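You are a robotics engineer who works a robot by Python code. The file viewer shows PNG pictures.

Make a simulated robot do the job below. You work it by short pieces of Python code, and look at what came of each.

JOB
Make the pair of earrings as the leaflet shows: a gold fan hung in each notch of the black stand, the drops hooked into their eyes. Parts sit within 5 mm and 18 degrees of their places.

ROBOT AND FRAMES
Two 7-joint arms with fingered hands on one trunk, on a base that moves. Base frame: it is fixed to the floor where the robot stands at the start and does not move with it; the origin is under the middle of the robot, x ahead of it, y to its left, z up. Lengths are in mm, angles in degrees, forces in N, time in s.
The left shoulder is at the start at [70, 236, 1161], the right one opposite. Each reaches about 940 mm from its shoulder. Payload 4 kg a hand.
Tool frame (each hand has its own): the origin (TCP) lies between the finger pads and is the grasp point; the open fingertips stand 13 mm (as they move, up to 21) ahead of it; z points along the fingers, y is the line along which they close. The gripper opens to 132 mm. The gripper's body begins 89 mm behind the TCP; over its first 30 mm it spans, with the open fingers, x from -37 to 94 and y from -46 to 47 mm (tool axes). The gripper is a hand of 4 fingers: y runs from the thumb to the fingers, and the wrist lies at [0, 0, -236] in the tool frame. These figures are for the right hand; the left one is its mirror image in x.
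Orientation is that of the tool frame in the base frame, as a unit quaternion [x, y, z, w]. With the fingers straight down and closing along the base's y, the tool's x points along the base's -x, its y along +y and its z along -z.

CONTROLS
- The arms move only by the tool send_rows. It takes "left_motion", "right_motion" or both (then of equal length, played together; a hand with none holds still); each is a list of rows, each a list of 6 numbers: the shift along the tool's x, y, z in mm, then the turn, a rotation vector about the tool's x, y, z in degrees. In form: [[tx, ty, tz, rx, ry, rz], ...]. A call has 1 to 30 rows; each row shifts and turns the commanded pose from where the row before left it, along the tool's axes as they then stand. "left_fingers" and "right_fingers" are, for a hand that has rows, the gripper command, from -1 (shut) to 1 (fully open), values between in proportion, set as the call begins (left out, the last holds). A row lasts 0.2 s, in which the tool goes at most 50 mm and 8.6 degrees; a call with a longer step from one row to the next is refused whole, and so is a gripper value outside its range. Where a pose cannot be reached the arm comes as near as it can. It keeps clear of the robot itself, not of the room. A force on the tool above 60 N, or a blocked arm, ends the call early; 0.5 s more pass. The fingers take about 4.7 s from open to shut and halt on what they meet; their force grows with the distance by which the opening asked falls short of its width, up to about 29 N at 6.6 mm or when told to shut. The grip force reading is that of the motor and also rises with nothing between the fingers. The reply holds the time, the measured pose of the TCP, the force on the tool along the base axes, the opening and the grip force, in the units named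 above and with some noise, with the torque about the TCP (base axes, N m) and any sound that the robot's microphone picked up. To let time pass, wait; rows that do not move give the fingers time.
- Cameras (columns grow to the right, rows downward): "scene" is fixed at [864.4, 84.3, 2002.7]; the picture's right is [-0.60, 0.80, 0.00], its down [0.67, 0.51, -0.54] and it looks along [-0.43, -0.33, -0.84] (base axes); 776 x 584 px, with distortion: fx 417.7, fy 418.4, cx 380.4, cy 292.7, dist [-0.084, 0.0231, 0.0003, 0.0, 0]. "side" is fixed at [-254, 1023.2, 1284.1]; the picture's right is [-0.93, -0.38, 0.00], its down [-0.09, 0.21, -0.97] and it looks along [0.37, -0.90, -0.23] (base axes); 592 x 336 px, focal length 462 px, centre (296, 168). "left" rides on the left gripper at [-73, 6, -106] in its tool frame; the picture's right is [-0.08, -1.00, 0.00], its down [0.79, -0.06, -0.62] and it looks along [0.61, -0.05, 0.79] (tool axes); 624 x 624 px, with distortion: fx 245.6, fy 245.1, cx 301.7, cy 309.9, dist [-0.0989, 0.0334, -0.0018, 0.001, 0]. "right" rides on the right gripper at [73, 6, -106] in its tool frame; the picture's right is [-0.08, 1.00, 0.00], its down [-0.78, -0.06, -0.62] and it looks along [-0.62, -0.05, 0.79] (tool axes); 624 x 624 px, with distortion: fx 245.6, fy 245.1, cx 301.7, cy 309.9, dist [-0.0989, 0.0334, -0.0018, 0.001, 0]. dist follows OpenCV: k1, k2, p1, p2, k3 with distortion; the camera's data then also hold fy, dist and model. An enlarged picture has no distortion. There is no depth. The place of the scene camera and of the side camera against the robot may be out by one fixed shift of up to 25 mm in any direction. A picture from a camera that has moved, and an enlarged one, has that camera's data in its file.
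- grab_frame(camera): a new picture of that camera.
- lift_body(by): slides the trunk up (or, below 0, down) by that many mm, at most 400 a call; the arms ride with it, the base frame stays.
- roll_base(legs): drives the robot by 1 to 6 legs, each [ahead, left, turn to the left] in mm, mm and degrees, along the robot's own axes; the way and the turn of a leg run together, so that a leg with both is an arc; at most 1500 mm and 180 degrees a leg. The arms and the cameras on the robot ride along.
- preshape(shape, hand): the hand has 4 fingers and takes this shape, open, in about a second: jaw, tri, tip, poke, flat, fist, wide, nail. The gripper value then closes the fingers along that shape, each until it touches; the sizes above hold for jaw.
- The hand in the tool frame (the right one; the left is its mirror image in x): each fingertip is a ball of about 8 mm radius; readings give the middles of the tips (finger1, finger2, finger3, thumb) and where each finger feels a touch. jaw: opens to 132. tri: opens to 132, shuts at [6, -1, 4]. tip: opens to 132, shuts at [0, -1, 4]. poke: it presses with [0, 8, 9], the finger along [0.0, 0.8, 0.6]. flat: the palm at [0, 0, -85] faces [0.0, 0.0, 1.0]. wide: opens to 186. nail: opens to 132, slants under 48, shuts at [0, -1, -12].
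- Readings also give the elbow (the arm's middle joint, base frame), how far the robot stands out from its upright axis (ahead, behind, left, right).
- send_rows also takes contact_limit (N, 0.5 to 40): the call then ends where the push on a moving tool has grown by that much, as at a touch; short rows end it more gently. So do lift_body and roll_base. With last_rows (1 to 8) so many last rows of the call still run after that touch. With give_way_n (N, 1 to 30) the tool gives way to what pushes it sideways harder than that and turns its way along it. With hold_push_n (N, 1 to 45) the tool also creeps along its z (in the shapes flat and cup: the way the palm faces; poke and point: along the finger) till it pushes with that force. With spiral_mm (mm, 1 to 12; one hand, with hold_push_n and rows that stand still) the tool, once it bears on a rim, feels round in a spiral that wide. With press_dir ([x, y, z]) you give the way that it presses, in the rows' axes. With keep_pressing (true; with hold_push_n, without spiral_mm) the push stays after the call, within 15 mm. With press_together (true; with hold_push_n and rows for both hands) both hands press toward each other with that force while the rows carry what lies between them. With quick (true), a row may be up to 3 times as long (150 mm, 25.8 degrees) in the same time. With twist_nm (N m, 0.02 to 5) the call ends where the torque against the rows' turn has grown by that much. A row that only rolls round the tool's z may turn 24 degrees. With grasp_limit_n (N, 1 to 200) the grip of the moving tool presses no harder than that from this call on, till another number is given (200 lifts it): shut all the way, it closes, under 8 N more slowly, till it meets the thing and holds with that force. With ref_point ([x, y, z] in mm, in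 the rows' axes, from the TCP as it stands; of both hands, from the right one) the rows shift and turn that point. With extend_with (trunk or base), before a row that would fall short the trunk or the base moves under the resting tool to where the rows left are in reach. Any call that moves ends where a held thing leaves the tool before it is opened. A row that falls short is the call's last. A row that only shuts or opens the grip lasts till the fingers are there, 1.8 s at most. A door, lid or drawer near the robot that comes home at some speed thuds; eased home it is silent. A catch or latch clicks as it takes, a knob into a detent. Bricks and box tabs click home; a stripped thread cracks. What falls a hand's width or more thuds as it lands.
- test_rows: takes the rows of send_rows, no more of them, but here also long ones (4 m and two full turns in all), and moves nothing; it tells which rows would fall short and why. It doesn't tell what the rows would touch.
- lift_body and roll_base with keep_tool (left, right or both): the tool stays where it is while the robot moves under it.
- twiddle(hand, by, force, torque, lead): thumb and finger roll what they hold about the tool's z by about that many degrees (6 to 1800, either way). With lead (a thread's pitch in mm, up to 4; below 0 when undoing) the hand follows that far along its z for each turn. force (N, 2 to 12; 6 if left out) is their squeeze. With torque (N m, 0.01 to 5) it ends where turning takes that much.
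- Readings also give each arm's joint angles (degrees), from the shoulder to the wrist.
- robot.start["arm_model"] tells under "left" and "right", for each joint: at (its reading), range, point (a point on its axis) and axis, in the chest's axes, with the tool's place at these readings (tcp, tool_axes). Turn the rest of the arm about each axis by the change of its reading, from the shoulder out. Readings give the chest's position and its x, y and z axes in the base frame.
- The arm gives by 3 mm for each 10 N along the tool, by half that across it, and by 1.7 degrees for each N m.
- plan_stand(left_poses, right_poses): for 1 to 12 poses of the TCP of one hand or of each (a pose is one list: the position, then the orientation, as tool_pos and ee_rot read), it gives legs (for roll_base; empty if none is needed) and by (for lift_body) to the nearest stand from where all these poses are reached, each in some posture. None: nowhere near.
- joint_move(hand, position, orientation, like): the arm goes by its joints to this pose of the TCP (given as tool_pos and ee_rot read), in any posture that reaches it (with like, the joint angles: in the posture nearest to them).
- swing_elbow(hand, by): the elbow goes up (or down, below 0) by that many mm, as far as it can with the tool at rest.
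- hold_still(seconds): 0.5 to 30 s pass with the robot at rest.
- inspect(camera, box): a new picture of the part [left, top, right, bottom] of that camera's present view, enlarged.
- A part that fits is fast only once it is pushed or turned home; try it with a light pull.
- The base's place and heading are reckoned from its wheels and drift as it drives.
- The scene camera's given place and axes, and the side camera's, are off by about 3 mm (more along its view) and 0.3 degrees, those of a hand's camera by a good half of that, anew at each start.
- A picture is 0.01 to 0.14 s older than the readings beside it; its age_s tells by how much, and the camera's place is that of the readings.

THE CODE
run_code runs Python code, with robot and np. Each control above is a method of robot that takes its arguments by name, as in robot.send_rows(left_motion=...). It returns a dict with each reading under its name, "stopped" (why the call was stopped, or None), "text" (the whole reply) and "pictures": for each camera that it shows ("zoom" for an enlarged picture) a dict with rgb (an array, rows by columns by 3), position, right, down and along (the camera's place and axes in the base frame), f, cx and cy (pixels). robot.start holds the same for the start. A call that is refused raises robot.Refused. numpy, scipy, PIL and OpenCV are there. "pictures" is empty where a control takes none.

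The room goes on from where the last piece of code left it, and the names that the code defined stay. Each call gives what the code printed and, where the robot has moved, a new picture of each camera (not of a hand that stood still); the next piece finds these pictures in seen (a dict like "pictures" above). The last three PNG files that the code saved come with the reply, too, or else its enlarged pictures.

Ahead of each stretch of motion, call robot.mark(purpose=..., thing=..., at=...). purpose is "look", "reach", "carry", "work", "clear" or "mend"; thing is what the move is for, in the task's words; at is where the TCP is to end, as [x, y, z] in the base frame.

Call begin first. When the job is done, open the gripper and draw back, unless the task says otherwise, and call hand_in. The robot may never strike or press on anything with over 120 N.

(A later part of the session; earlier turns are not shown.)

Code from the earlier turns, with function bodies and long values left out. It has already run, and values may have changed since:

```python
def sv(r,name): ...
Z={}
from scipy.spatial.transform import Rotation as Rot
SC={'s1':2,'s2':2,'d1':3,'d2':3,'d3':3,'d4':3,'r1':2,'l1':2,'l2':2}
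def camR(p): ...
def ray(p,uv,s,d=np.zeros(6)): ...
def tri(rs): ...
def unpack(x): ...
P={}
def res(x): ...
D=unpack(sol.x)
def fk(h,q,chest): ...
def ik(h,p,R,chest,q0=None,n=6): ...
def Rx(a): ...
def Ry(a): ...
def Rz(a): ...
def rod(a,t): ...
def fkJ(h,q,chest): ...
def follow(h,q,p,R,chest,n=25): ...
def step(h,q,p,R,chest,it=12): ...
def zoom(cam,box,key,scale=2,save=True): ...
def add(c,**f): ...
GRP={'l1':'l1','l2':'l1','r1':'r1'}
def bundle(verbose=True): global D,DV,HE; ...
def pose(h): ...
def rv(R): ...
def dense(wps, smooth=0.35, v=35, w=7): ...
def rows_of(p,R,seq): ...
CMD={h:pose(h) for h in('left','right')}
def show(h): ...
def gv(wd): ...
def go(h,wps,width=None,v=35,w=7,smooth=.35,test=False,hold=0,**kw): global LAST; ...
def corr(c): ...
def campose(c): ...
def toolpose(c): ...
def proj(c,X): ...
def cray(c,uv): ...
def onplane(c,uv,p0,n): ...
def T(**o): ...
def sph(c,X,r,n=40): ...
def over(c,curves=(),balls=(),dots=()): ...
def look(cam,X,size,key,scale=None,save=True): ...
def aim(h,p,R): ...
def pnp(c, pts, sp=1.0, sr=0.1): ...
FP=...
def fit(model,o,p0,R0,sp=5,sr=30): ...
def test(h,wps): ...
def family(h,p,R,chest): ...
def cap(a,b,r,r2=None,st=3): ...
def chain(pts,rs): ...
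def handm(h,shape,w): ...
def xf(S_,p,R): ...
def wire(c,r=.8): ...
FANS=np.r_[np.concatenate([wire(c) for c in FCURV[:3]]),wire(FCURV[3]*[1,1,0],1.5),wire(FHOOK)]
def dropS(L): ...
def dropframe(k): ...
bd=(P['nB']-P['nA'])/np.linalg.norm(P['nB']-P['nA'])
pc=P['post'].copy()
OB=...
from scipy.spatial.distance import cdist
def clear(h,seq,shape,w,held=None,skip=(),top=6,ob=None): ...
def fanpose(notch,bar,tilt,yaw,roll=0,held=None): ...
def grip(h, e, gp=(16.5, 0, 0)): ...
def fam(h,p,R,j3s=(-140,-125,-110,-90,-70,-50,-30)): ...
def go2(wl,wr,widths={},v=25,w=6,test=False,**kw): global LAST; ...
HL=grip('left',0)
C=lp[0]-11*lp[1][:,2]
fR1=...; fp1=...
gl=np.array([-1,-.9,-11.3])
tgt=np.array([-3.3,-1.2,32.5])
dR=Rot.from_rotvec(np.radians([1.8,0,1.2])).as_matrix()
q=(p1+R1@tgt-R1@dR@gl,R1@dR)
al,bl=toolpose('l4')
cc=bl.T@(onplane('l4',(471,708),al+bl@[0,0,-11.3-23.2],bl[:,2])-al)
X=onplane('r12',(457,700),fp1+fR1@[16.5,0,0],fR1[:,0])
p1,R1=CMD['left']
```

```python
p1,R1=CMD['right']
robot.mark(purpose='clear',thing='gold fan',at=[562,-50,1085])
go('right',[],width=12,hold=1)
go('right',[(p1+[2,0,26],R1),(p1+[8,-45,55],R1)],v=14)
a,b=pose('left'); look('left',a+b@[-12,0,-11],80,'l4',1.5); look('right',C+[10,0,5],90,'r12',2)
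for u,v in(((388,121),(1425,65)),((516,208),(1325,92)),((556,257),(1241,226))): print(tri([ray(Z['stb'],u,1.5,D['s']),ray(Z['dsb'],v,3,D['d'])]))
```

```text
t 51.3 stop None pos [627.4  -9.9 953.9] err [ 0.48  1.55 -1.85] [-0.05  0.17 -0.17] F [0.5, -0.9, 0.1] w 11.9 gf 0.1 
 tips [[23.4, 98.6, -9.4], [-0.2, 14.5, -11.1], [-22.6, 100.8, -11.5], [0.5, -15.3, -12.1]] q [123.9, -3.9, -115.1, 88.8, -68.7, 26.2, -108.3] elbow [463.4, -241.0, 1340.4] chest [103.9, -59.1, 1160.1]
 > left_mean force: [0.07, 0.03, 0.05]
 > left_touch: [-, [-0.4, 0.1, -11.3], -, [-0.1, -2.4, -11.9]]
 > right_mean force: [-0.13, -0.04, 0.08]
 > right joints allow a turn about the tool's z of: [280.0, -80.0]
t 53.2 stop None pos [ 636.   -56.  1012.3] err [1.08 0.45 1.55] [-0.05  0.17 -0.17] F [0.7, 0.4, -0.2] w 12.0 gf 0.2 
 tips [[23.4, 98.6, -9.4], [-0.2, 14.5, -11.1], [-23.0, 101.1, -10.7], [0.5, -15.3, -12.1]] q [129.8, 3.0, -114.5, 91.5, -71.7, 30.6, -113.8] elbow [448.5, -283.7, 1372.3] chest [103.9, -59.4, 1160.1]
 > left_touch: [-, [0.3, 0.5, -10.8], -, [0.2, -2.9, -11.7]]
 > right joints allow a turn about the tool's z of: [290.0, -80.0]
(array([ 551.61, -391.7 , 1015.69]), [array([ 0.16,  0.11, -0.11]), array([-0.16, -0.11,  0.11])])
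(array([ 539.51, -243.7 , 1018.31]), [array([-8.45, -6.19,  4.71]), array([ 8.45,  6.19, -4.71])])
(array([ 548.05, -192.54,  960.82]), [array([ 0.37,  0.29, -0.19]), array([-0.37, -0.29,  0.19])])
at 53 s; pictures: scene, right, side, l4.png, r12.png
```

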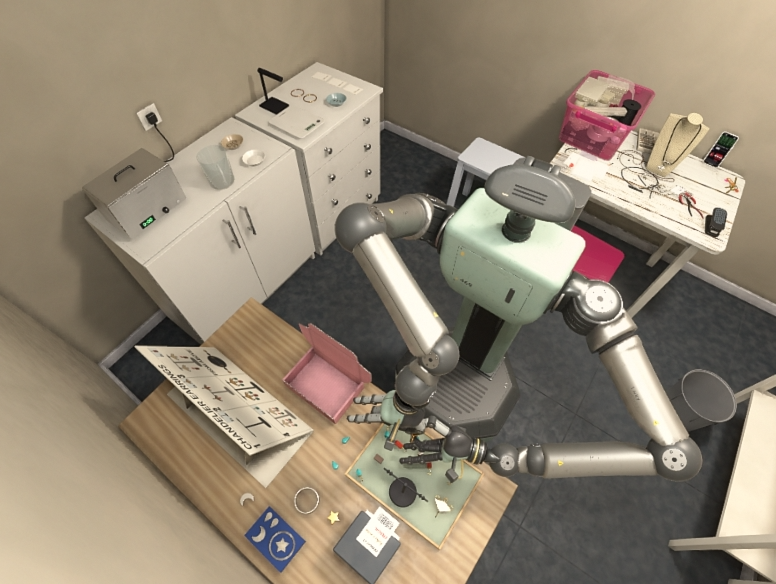

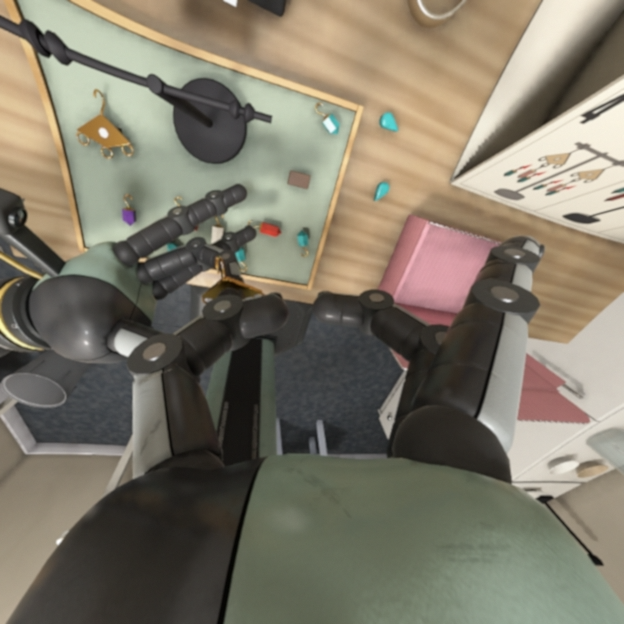

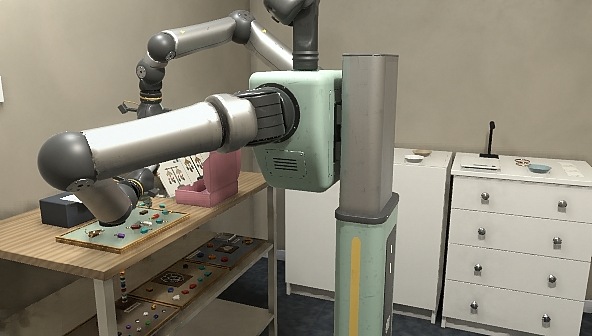

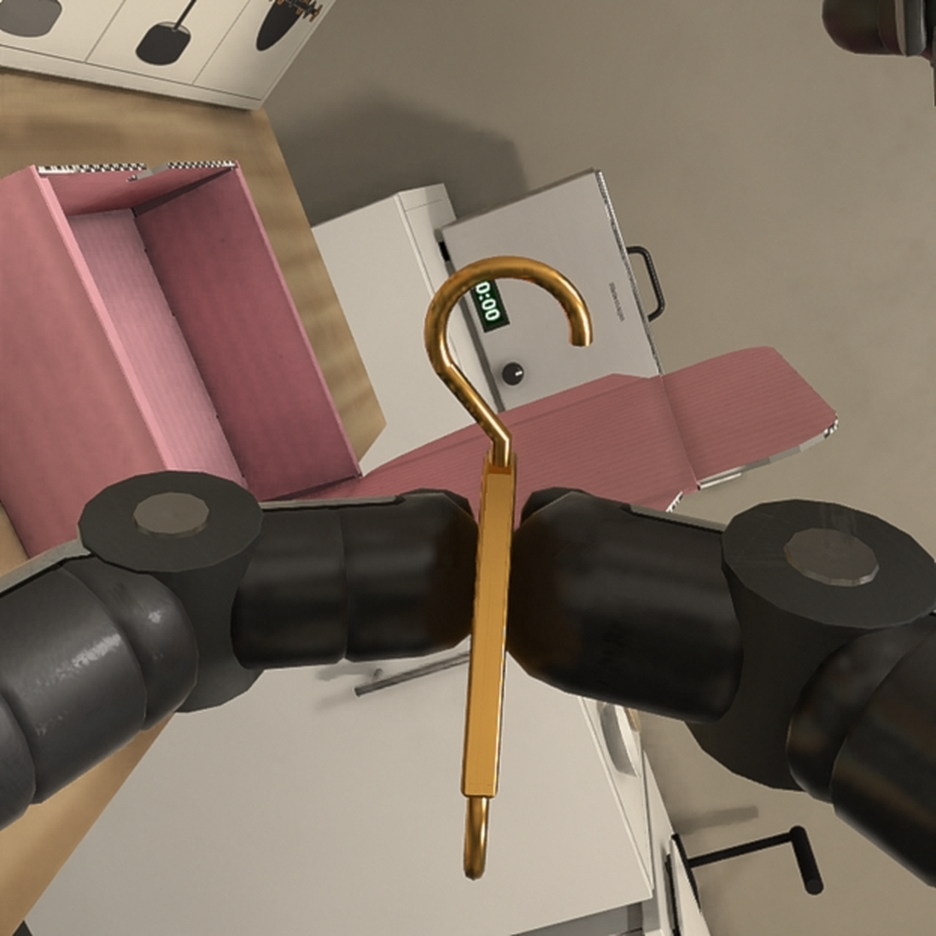

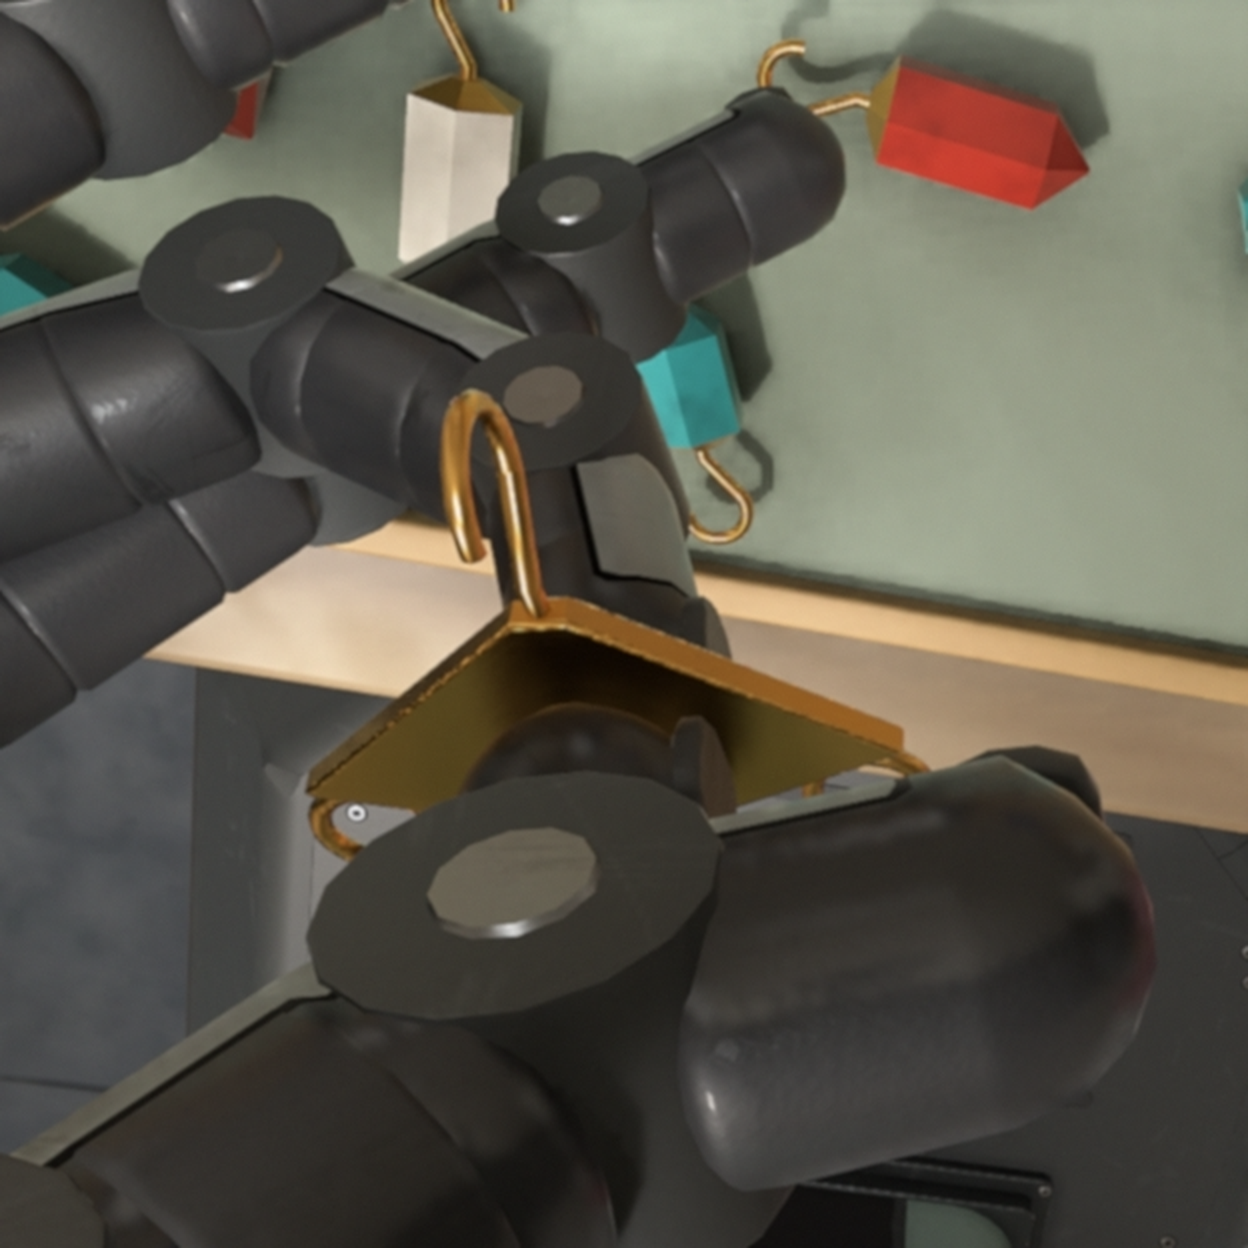

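```python
GRP.pop('l4',None); bundle(False)
for k in('nA','nB','post','FBr1','R1tip'): print(k,P[k])
FP.update(top=[49.4,0,0],neck=[32.9,0,0],t2b=[30.7,1.5,-1.5])
al,bl=toolpose('l4')
fp1,fR1=fit(FP,{'l4':dict(c2=(497,796),c2b=(462,795),r2x=(474,878),t2=(517,471),t2b=(482,470),end=(580,341),top=(513,267),neck=(502,437))},al+bl@HL[0],bl@HL[1],sp=1.0,sr=3)
HL=(bl.T@(fp1-al),bl.T@fR1); print(HL[0],rv(HL[1]@grip('left',0)[1].T))
print(proj('r12',[fp1+fR1@np.array(FP[k]) for k in('c2','c0','end')])-[(306,791),(903,751),(472,555)])
OB['pink']=np.array([[x,-240,z,6] for x in range(550,665,10) for z in(820,845)]+[[549,y,z,10] for y in range(-420,-195,12) for z in range(850,960,12)]+[[549,y,z,10] for y in range(-390,-235,12) for z in range(960,1012,12)])
OB['leaf']=np.array([[712+s*.5,y,800+s*.866,12] for y in range(-620,-275,20) for s in range(0,290,20)]+[[712+s*.5,-285,800+s*.866,12] for s in range(0,290,12)])
print([tri([ray(Z['stb'],u,1.5,D['s']),cray('l5',v)])[0] for u,v in(((396,419),(742,768)),((262,585),(498,180)))],onplane('l5',(1232,0),[0,-272,0],[0,1,0]))
def stand():
    global bd,pc
    bd=(P['nB']-P['nA'])/np.linalg.norm(P['nB']-P['nA']); pc=P['post'].copy()
    OB['bar']=np.r_[cap(P['endA'],P['endB'],2,st=1),[np.r_[P[n]+bd*s*5.6,4.2] for n in('nA','nB') for s in(-1,1)]]; OB['post']=cap(pc-[0,0,3],[pc[0],pc[1],826],4,st=2)
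    OB['base']=np.array([[pc[0]+r*np.cos(t),pc[1]+r*np.sin(t),821.5,5] for r in(12,22,31.5) for t in np.linspace(0,6.28,40)])
    for k in('R1','R2','T1','T2','T3','T4'):
        if k in OB: OB[k]=xf(dropS(29 if k[0]=='R' else 22),*dropframe(k))
stand()
P['HO2']=np.array([645,105,1010.]); HRg=grip('right',0); tk=fanpose('HO2',[43,0,0],80,-20,0,HRg); print(tk[0])
wait=(tk[0]-150*tk[1][:,2]+[0,0,80],tk[1])
p1,R1=CMD['left']
wl=[(p1-100*R1[:,2]+[40,20,0],R1),fanpose('nB',[38,-62,-8],30,20,0,HL),fanpose('nB',[38,-28,8],17,20,0,HL),fanpose('nB',[38,-2,14],17,20,0,HL)]
sq=go2(wl,[wait],test=True,v=16,w=5); clear('left',sq['left'],'nail',0,xf(FANS,*HL)); clear('right',sq['right'],'nail',20)
go2(wl+[fanpose('nB',[46,0,0],15,20,0,HL)],[wait],test=True); go2(wl+[fanpose('nB',[46,0,0],10,20,0,HL)],[wait],test=True);
```

```text
146.7450170134814 [ -3.8   -6.42 -10.84   0.01  -0.29  -0.12] [ -5.45  -6.79 -10.83  -0.24   0.11   0.07] {'left': array([ 1.18,  0.56, -1.98,  0.05,  0.04,  0.17]), 'right': array([ 0.97,  1.09, -3.4 ,  0.03,  0.18, -0.04])} [ 1.61 -0.93 -0.03]
{'l1': array([ 0.21,  0.11,  0.27, -0.01, -0.02, -0.02]), 'l3': array([-0.52, -0.46, -0.3 , -0.01,  0.02,  0.  ]), 'l5': array([ 0.18,  0.33, -0.31,  0.  ,  0.  ,  0.  ]), 'r1': array([-0.07, -0.2 , -0.38,  0.01,  0.02,  0.03]), 'r13': array([-0.08, -0.48, -0.42, -0.01, -0.01, -0.1 ]), 'r2': array([ 0.05, -0.03,  0.5 , -0.03,  0.02,  0.01]), 'r3': array([-0.05, -0.12,  0.3 , -0.  , -0.01,  0.05]), 'r7': array([-0.22,  0.49,  0.62,  0.02, -0.  ,  0.01]), 'r8': array([ 0.52,  0.39, -0.18,  0.01,  0.  , -0.01])}
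nA [715.13  -8.08 953.81]
nB [714.24  82.14 953.85]
post [714.67  36.96 957.25]
FBr1 [666.32 136.63 823.06]
R1tip [621.78 -57.   820.31]
fit res mm [ 0.1  0.  -0.  -0.1 -0.  -0.2 -0.1  0.2 -0.   0.1  0.1 -0.   0.1 -0.3 -0.1  0.3]
[ 16.23  -1.53 -11.76] [ 2.28 -3.15 -1.69]
[[ 11.6   -1.27]
 [ -9.22 -30.85]
 [-21.12 -20.42]]
[array([ 733.28, -257.96,  805.85]), array([ 922.81, -256.07,  806.03])] [ 879.74 -272.   1050.63]
[ 624.46  124.5  1004.71]
21 every row is in reach
left fingertips at the last pose, as now bent (base frame): [[813.0, 113.0, 927.0], [727.0, 87.0, 928.0], [801.0, 112.0, 883.0], [712.0, 82.0, 932.0]]
right fingertips at the last pose, as now bent (base frame): [[608.0, -38.0, 991.0], [572.0, -27.0, 1070.0], [565.0, -23.0, 981.0], [567.0, -26.0, 1099.0]]
21 [('held-bar', 2.2, 19), ('thumb-bar', 8.8, 20), ('splay-box', 15.0, 20), ('splay-R2', 15.1, 4), ('fing-bar', 16.9, 18), ('splay-fanB', 20.6, 9)]
21 [('palm-pink', 39.6, 20), ('splay-pink', 78.9, 7), ('splay-bar', 99.6, 16), ('thumb-bar', 102.0, 0), ('fing-bar', 104.9, 0), ('cam-pink', 106.1, 20)]
18 every row is in reach
left fingertips at the last pose, as now bent (base frame): [[800.0, 107.0, 927.0], [713.0, 80.0, 925.0], [789.0, 105.0, 882.0], [699.0, 75.0, 928.0]]
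right fingertips at the last pose, as now bent (base frame): [[607.0, -37.0, 991.0], [572.0, -26.0, 1071.0], [565.0, -23.0, 981.0], [567.0, -26.0, 1099.0]]
18 every row is in reach
left fingertips at the last pose, as now bent (base frame): [[802.0, 107.0, 935.0], [716.0, 81.0, 925.0], [795.0, 107.0, 889.0], [701.0, 76.0, 927.0]]
right fingertips at the last pose, as now bent (base frame): [[607.0, -37.0, 991.0], [572.0, -26.0, 1071.0], [565.0, -23.0, 981.0], [567.0, -26.0, 1099.0]]
at 53 s; pictures: scene, side
```

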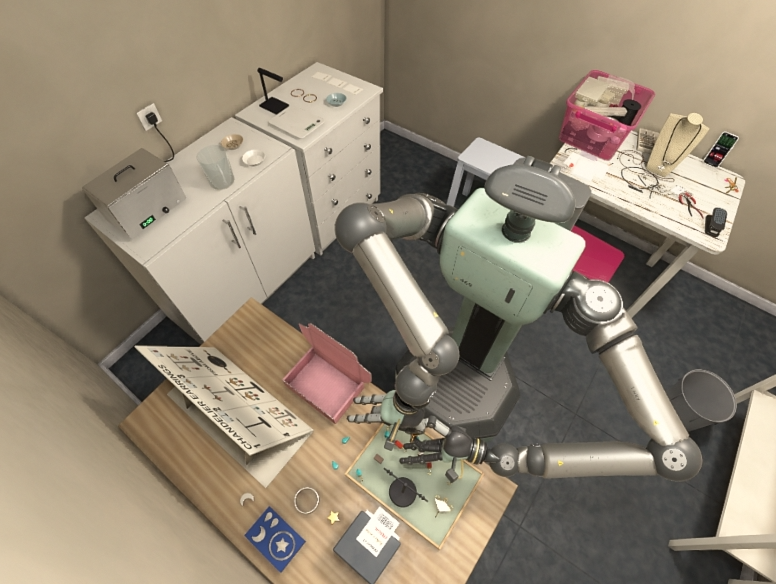

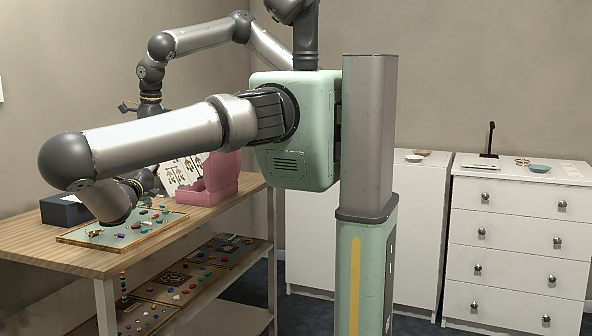

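```python
GN=np.array([-.4,.1,-13.8])
for k in('base','box','pink','blkA','W','P'): OB[k][:,2]+=3
OB['fanB']=xf(FANS,P['FBr1'],np.eye(3))
OB['leaf']=np.array([[742+s*.51,y,800+s*.86,12] for y in range(-608,-260,20) for s in range(0,310,15)])
import inspect as _i
def clear(h,seq,shape,w,held=None,skip=(),top=6,ob=None):
    M=handm(h,shape,w); out={}
    if held is not None: M['held']=held
    for i,(p,R) in enumerate(seq):
        for m,Sm in M.items():
            A=xf(Sm,p,R)
            for o,So in (ob or OB).items():
                if o in skip or (m,o) in skip: continue
                d=(cdist(A[:,:3],So[:,:3])-A[:,3:]-So[:,3]).min()
                if d<out.get((m,o),(1e9,))[0]: out[m,o]=(round(d,1),i)
            on=(A[:,0]>545-A[:,3])&(A[:,0]<775+A[:,3])&(A[:,1]>-115-A[:,3])&(A[:,1]<190+A[:,3]); d=(A[:,2]-A[:,3]-np.where(on,814,803)).min()
            if d<out.get((m,'floor'),(1e9,))[0]: out[m,'floor']=(round(d,1),i)
    s=sorted(out.items(),key=lambda kv:kv[1])[:top]; print(len(seq),[(k[0]+'-'+k[1],float(v[0]),v[1]) for k,v in s])
wl=[(p1-100*R1[:,2]+[40,20,3],R1),fanpose('nB',[38,-66,-4],28,20,0,HL),fanpose('nB',[38,-32,15],15,20,0,HL),fanpose('nB',[38,-2,17],13,20,0,HL)]
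sq=go2(wl,[wait],test=True,v=16,w=5); clear('left',dense([CMD['left']]+wl,v=5,w=2),'nail',0,xf(FANS,*HL))
robot.mark(purpose='carry',thing='gold fan',at=[float(x) for x in fanpose('nB',[46,0,0],12,20,0,HL)[0]])
go2(wl,[wait],{'right':20},v=16,w=5)
look('left',P['nB']+[8,0,-12],70,'l4',2); look('scene',P['nB'],50,'s6',1.5); look('right',P['nB']+[0,0,-15],90,'r12',1.5)
```

```text
21 every row is in reach
left fingertips at the last pose, as now bent (base frame): [[817.0, 115.0, 934.0], [731.0, 89.0, 928.0], [808.0, 114.0, 888.0], [716.0, 84.0, 932.0]]
right fingertips at the last pose, as now bent (base frame): [[608.0, -38.0, 991.0], [572.0, -27.0, 1070.0], [565.0, -23.0, 981.0], [567.0, -26.0, 1099.0]]
58 [('held-bar', 3.4, 54), ('thumb-bar', 8.4, 56), ('splay-box', 16.3, 57), ('splay-R2', 16.8, 13), ('splay-fanB', 19.2, 33), ('fing-bar', 19.9, 53)]
t 58.0 stop None pos [729.3  75.3 928.4] err [-0.8  -1.37  0.55] [-0.19  0.01 -0.05] F [-0.4, -0.1, -0.3] w 0.1 gf 2.9 
 tips [[-22.8, 93.1, -3.9], [0.1, 5.8, -10.4], [23.1, 92.9, -3.8], [-0.1, -11.3, -12.5]] q [88.1, 54.4, -129.2, 90.7, 35.8, 32.3, -172.9] elbow [389.0, 445.7, 1134.3] chest [104.2, -59.0, 1162.5]
 > left_touch: [-, [0.7, -0.5, -11.2], -, [-0.1, -2.3, -11.2]]
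 > left joints allow a turn about the tool's z of: [0.0, -360.0]
 > right joints allow a turn about the tool's z of: [280.0, -60.0]
t 58.0 stop None pos [ 574.2  -16.1 1084.6] err [ 1.05  0.35 -0.11] [ 0.2  -0.01 -0.02] F [0.5, -0.4, -0.9] w 17.7 gf 0.0 
 tips [[23.4, 98.6, -9.4], [-0.3, 18.1, -11.2], [-23.0, 101.1, -10.7], [-0.1, -18.3, -11.6]] q [82.5, 58.8, -98.7, 134.1, 9.5, -4.6, -113.4] elbow [372.9, -578.9, 1130.1] chest [104.2, -59.0, 1162.5]
 > left_touch: [-, [0.7, -0.5, -11.2], -, [-0.1, -2.3, -11.2]]
 > left joints allow a turn about the tool's z of: [0.0, -360.0]
 > right joints allow a turn about the tool's z of: [280.0, -60.0]
at 58 s; pictures: scene, right, left, side, l4.png, s6.png, r12.png
```

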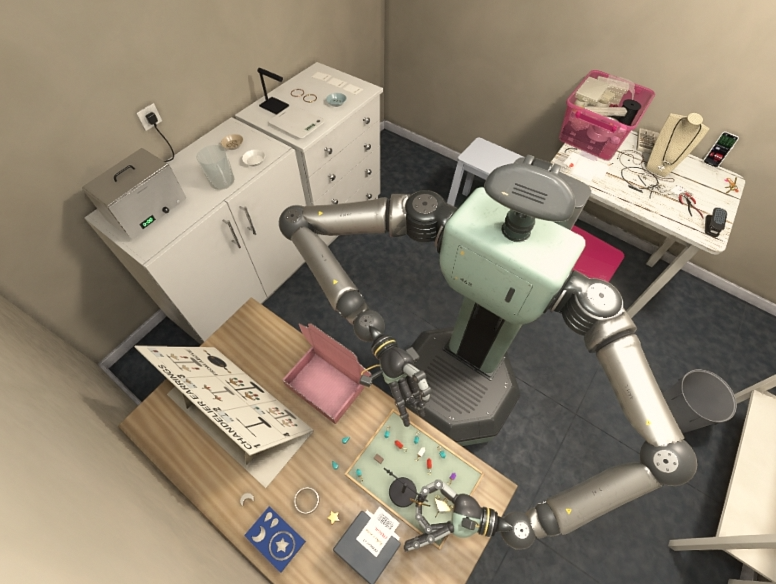

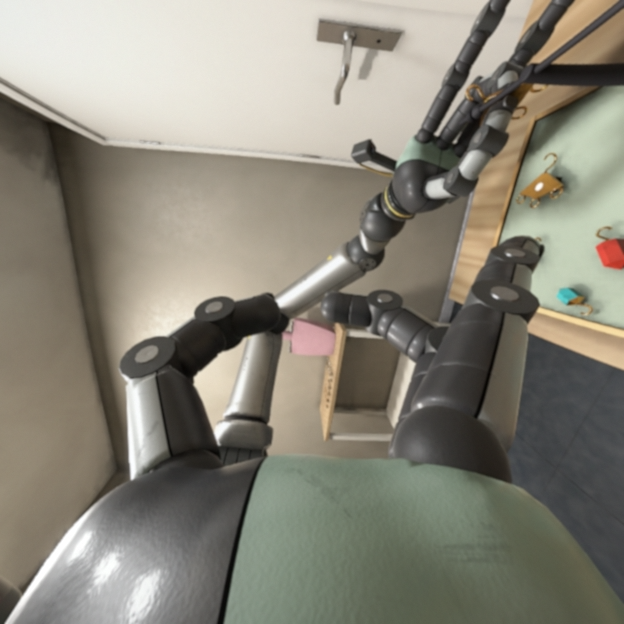

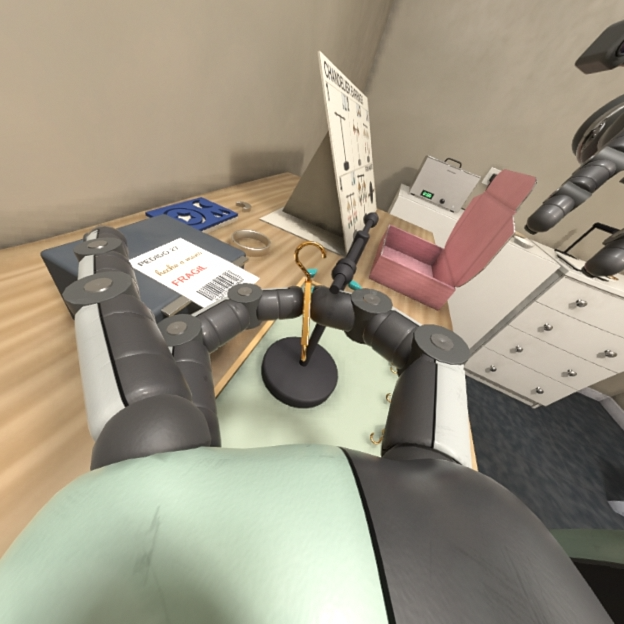

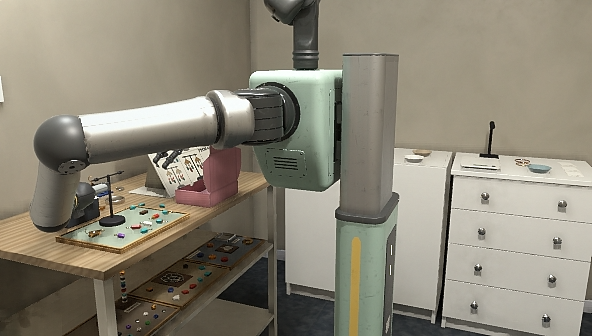

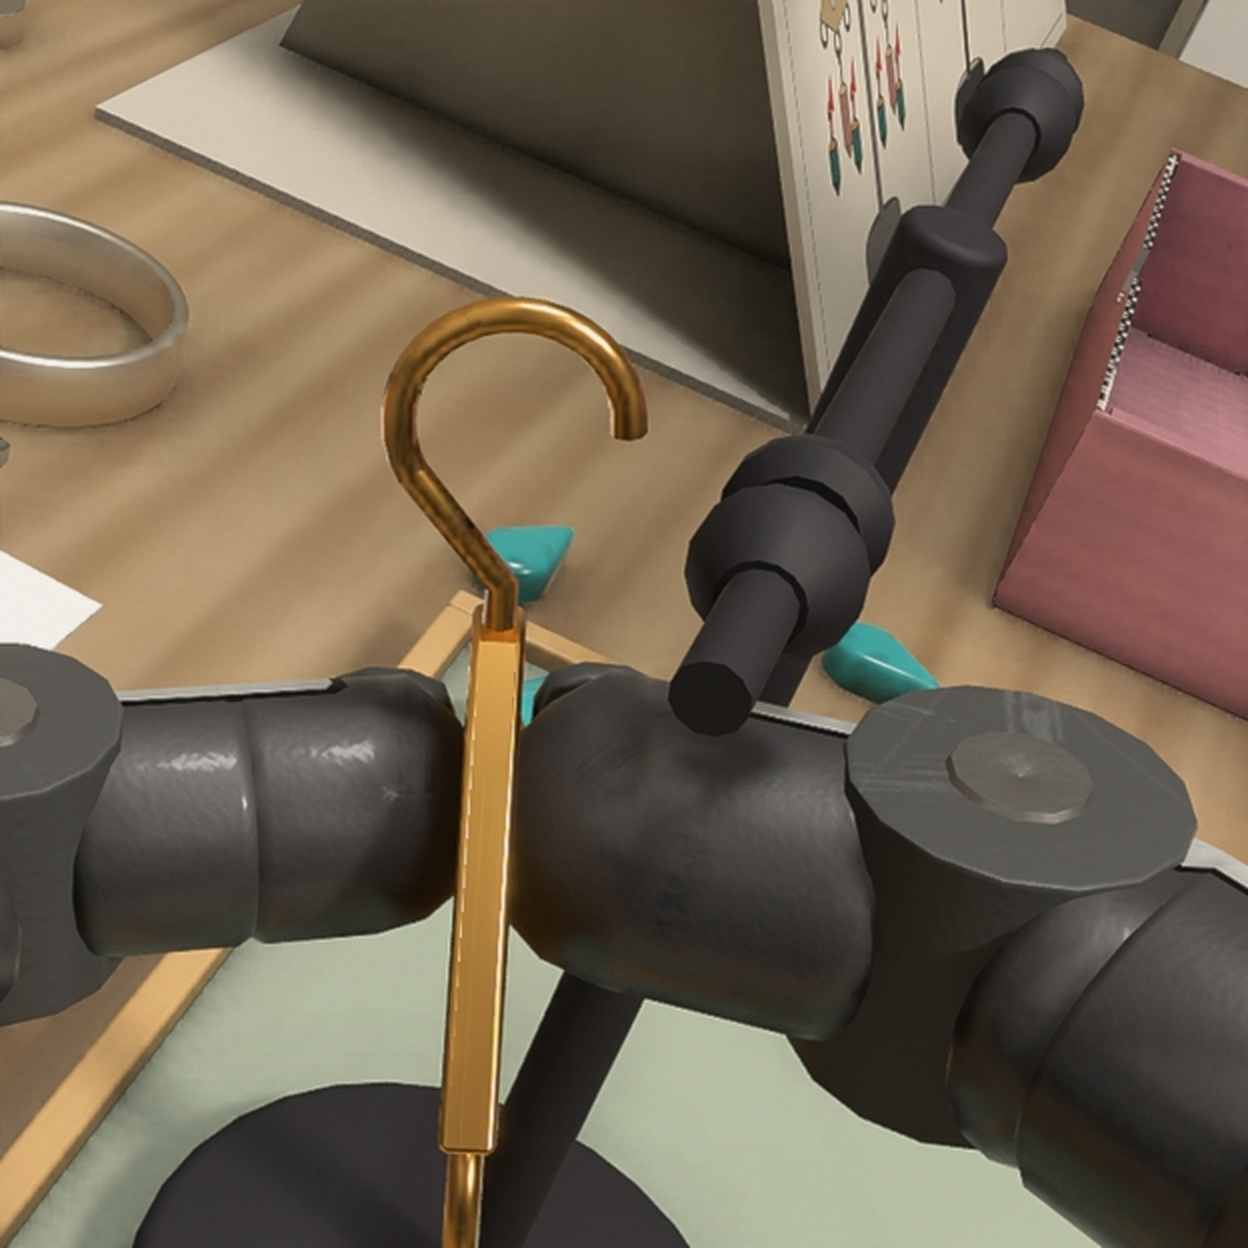

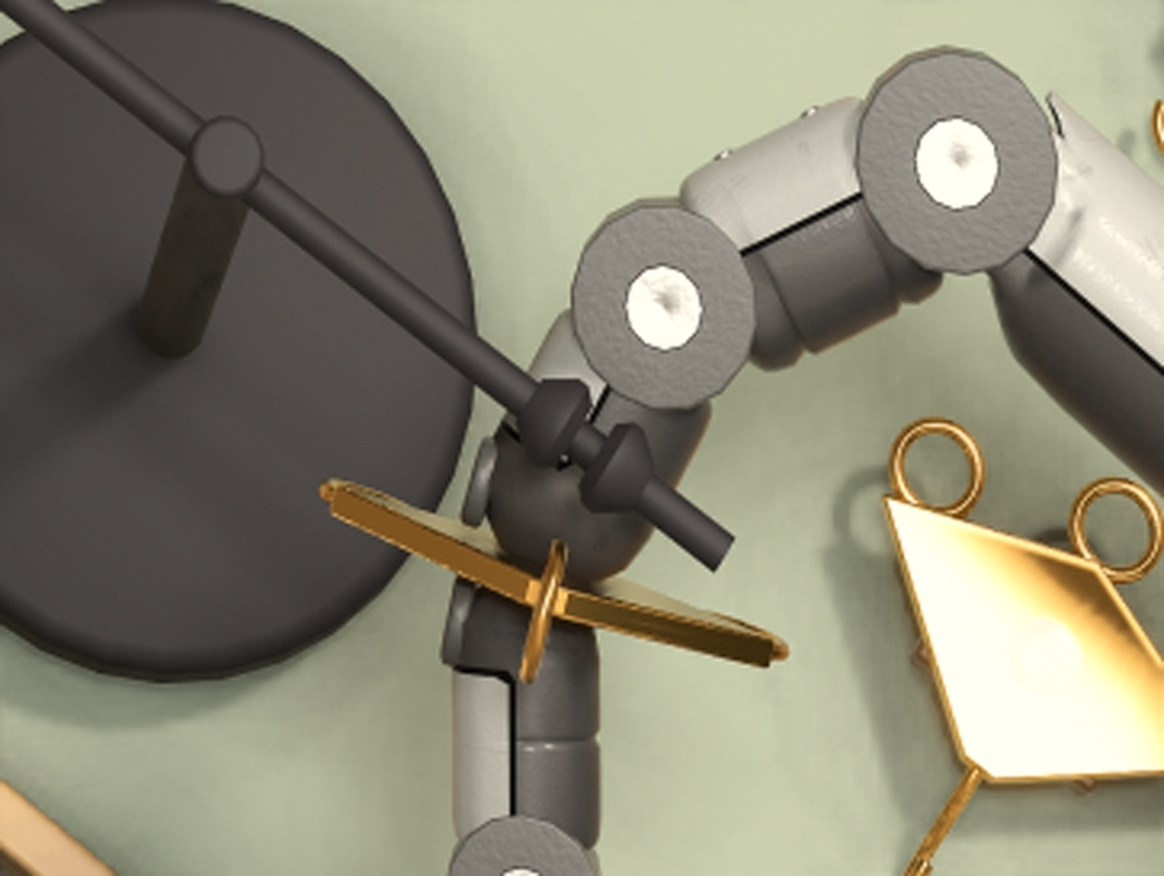

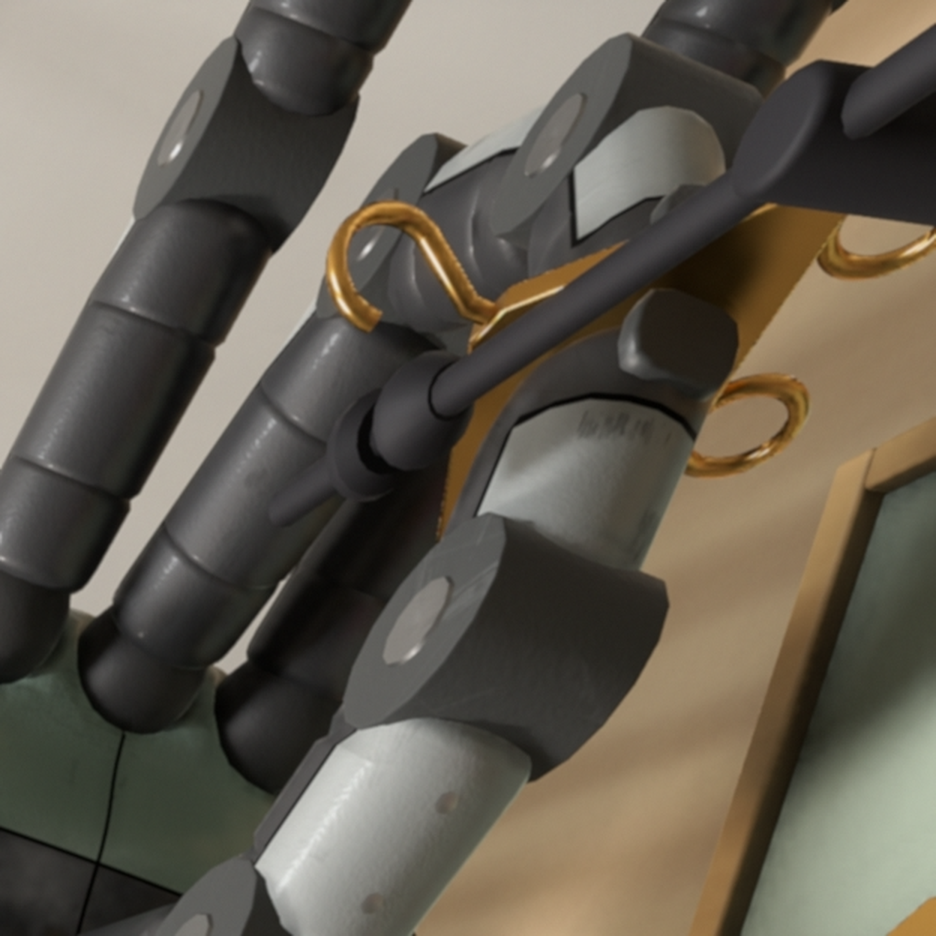

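```python
al,bl=pnp('l4',dict(endB=(711,698),post=(954,234)),sp=1.5)
FP['back']=[43.4,0,-6]
fp1,fR1=fit(FP,{'l4':dict(c2=(497,1152),c2b=(439,1150),t2=(523,642),t2b=(471,641),end=(629,430),top=(523,315),neck=(503,586)),'s6':dict(end=(558,546),back=(529,673),c0=(341,489),c0b=(329,513),c2=(775,641),c2b=(768,667))},al+bl@HL[0],bl@HL[1],sp=1.0,sr=3)
HL=(bl.T@(fp1-al),bl.T@fR1); print(HL[0],fR1.T@(P['nB']-fp1),proj('s6',[P['nB'],P['post']])-[(585,446),(226,157)])
wp=[fanpose('nB',[37.3,0,9],16,15,0,HL),fanpose('nB',[37.5,0,3.5],16,15,0,HL),fanpose('nB',[41,0,.7],16,15,0,HL),fanpose('nB',[44.5,0,.2],16,15,0,HL)]
clear('left',dense([(al,bl)]+wp,v=1),'nail',0,xf(FANS,*HL))
go('left',[aim('left',*q) for q in wp],v=3,w=2)
look('left',P['nB']+[0,0,-8],60,'l4',1.5); look('scene',P['nB'],50,'s6',1.5); look('right',P['nB']+[0,0,-10],60,'r12',1.5)
```

```text
pnp [-0.96 -0.56  2.07 -0.03  0.   -0.06] res mm 0.17803913239424562
tool [729.61  76.61 930.17] off [-0.49 -0.06  2.32] [-0.14 -0.06 -0.03]
fit res mm [-0.1 -0.3 -0.  -0.4  0.2  0.1  0.1 -0.  -0.   0.2  0.1 -0.3 -0.   0.5  0.2  0.3 -0.   0.   0.2 -0.2  0.7  0.5 -0.4 -0.4 -0.5  0.1]
[ 17.38  -2.04 -11.44] [37.15  0.01 15.44] [[ 0.   -2.38]
 [-0.88 -1.98]]
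24 [('held-bar', 1.8, 23), ('thumb-bar', 6.5, 0), ('splay-box', 8.0, 9), ('fing-bar', 12.3, 14), ('held-post', 14.1, 23), ('thumb-post', 30.9, 18)]
t 60.2 stop None pos [712.5  68.4 925.8] err [-0.14 -1.5   0.94] [-0.16  0.01  0.25] F [0.5, 0.0, -0.1] w 0.1 gf 2.2 
 tips [[-22.8, 93.1, -3.9], [0.1, 5.8, -10.4], [23.1, 92.9, -3.8], [-0.1, -11.3, -12.5]] q [84.6, 54.1, -127.3, 89.8, 38.5, 36.4, -169.9] elbow [390.5, 442.1, 1121.5] chest [104.3, -59.1, 1162.5]
 > left_touch: [-, [-0.3, 0.2, -11.7], -, [0.1, -3.3, -11.2]]
 > left joints allow a turn about the tool's z of: [10.0, -360.0]
at 60 s; pictures: scene, left, side, l4.png, s6.png, r12.png
```

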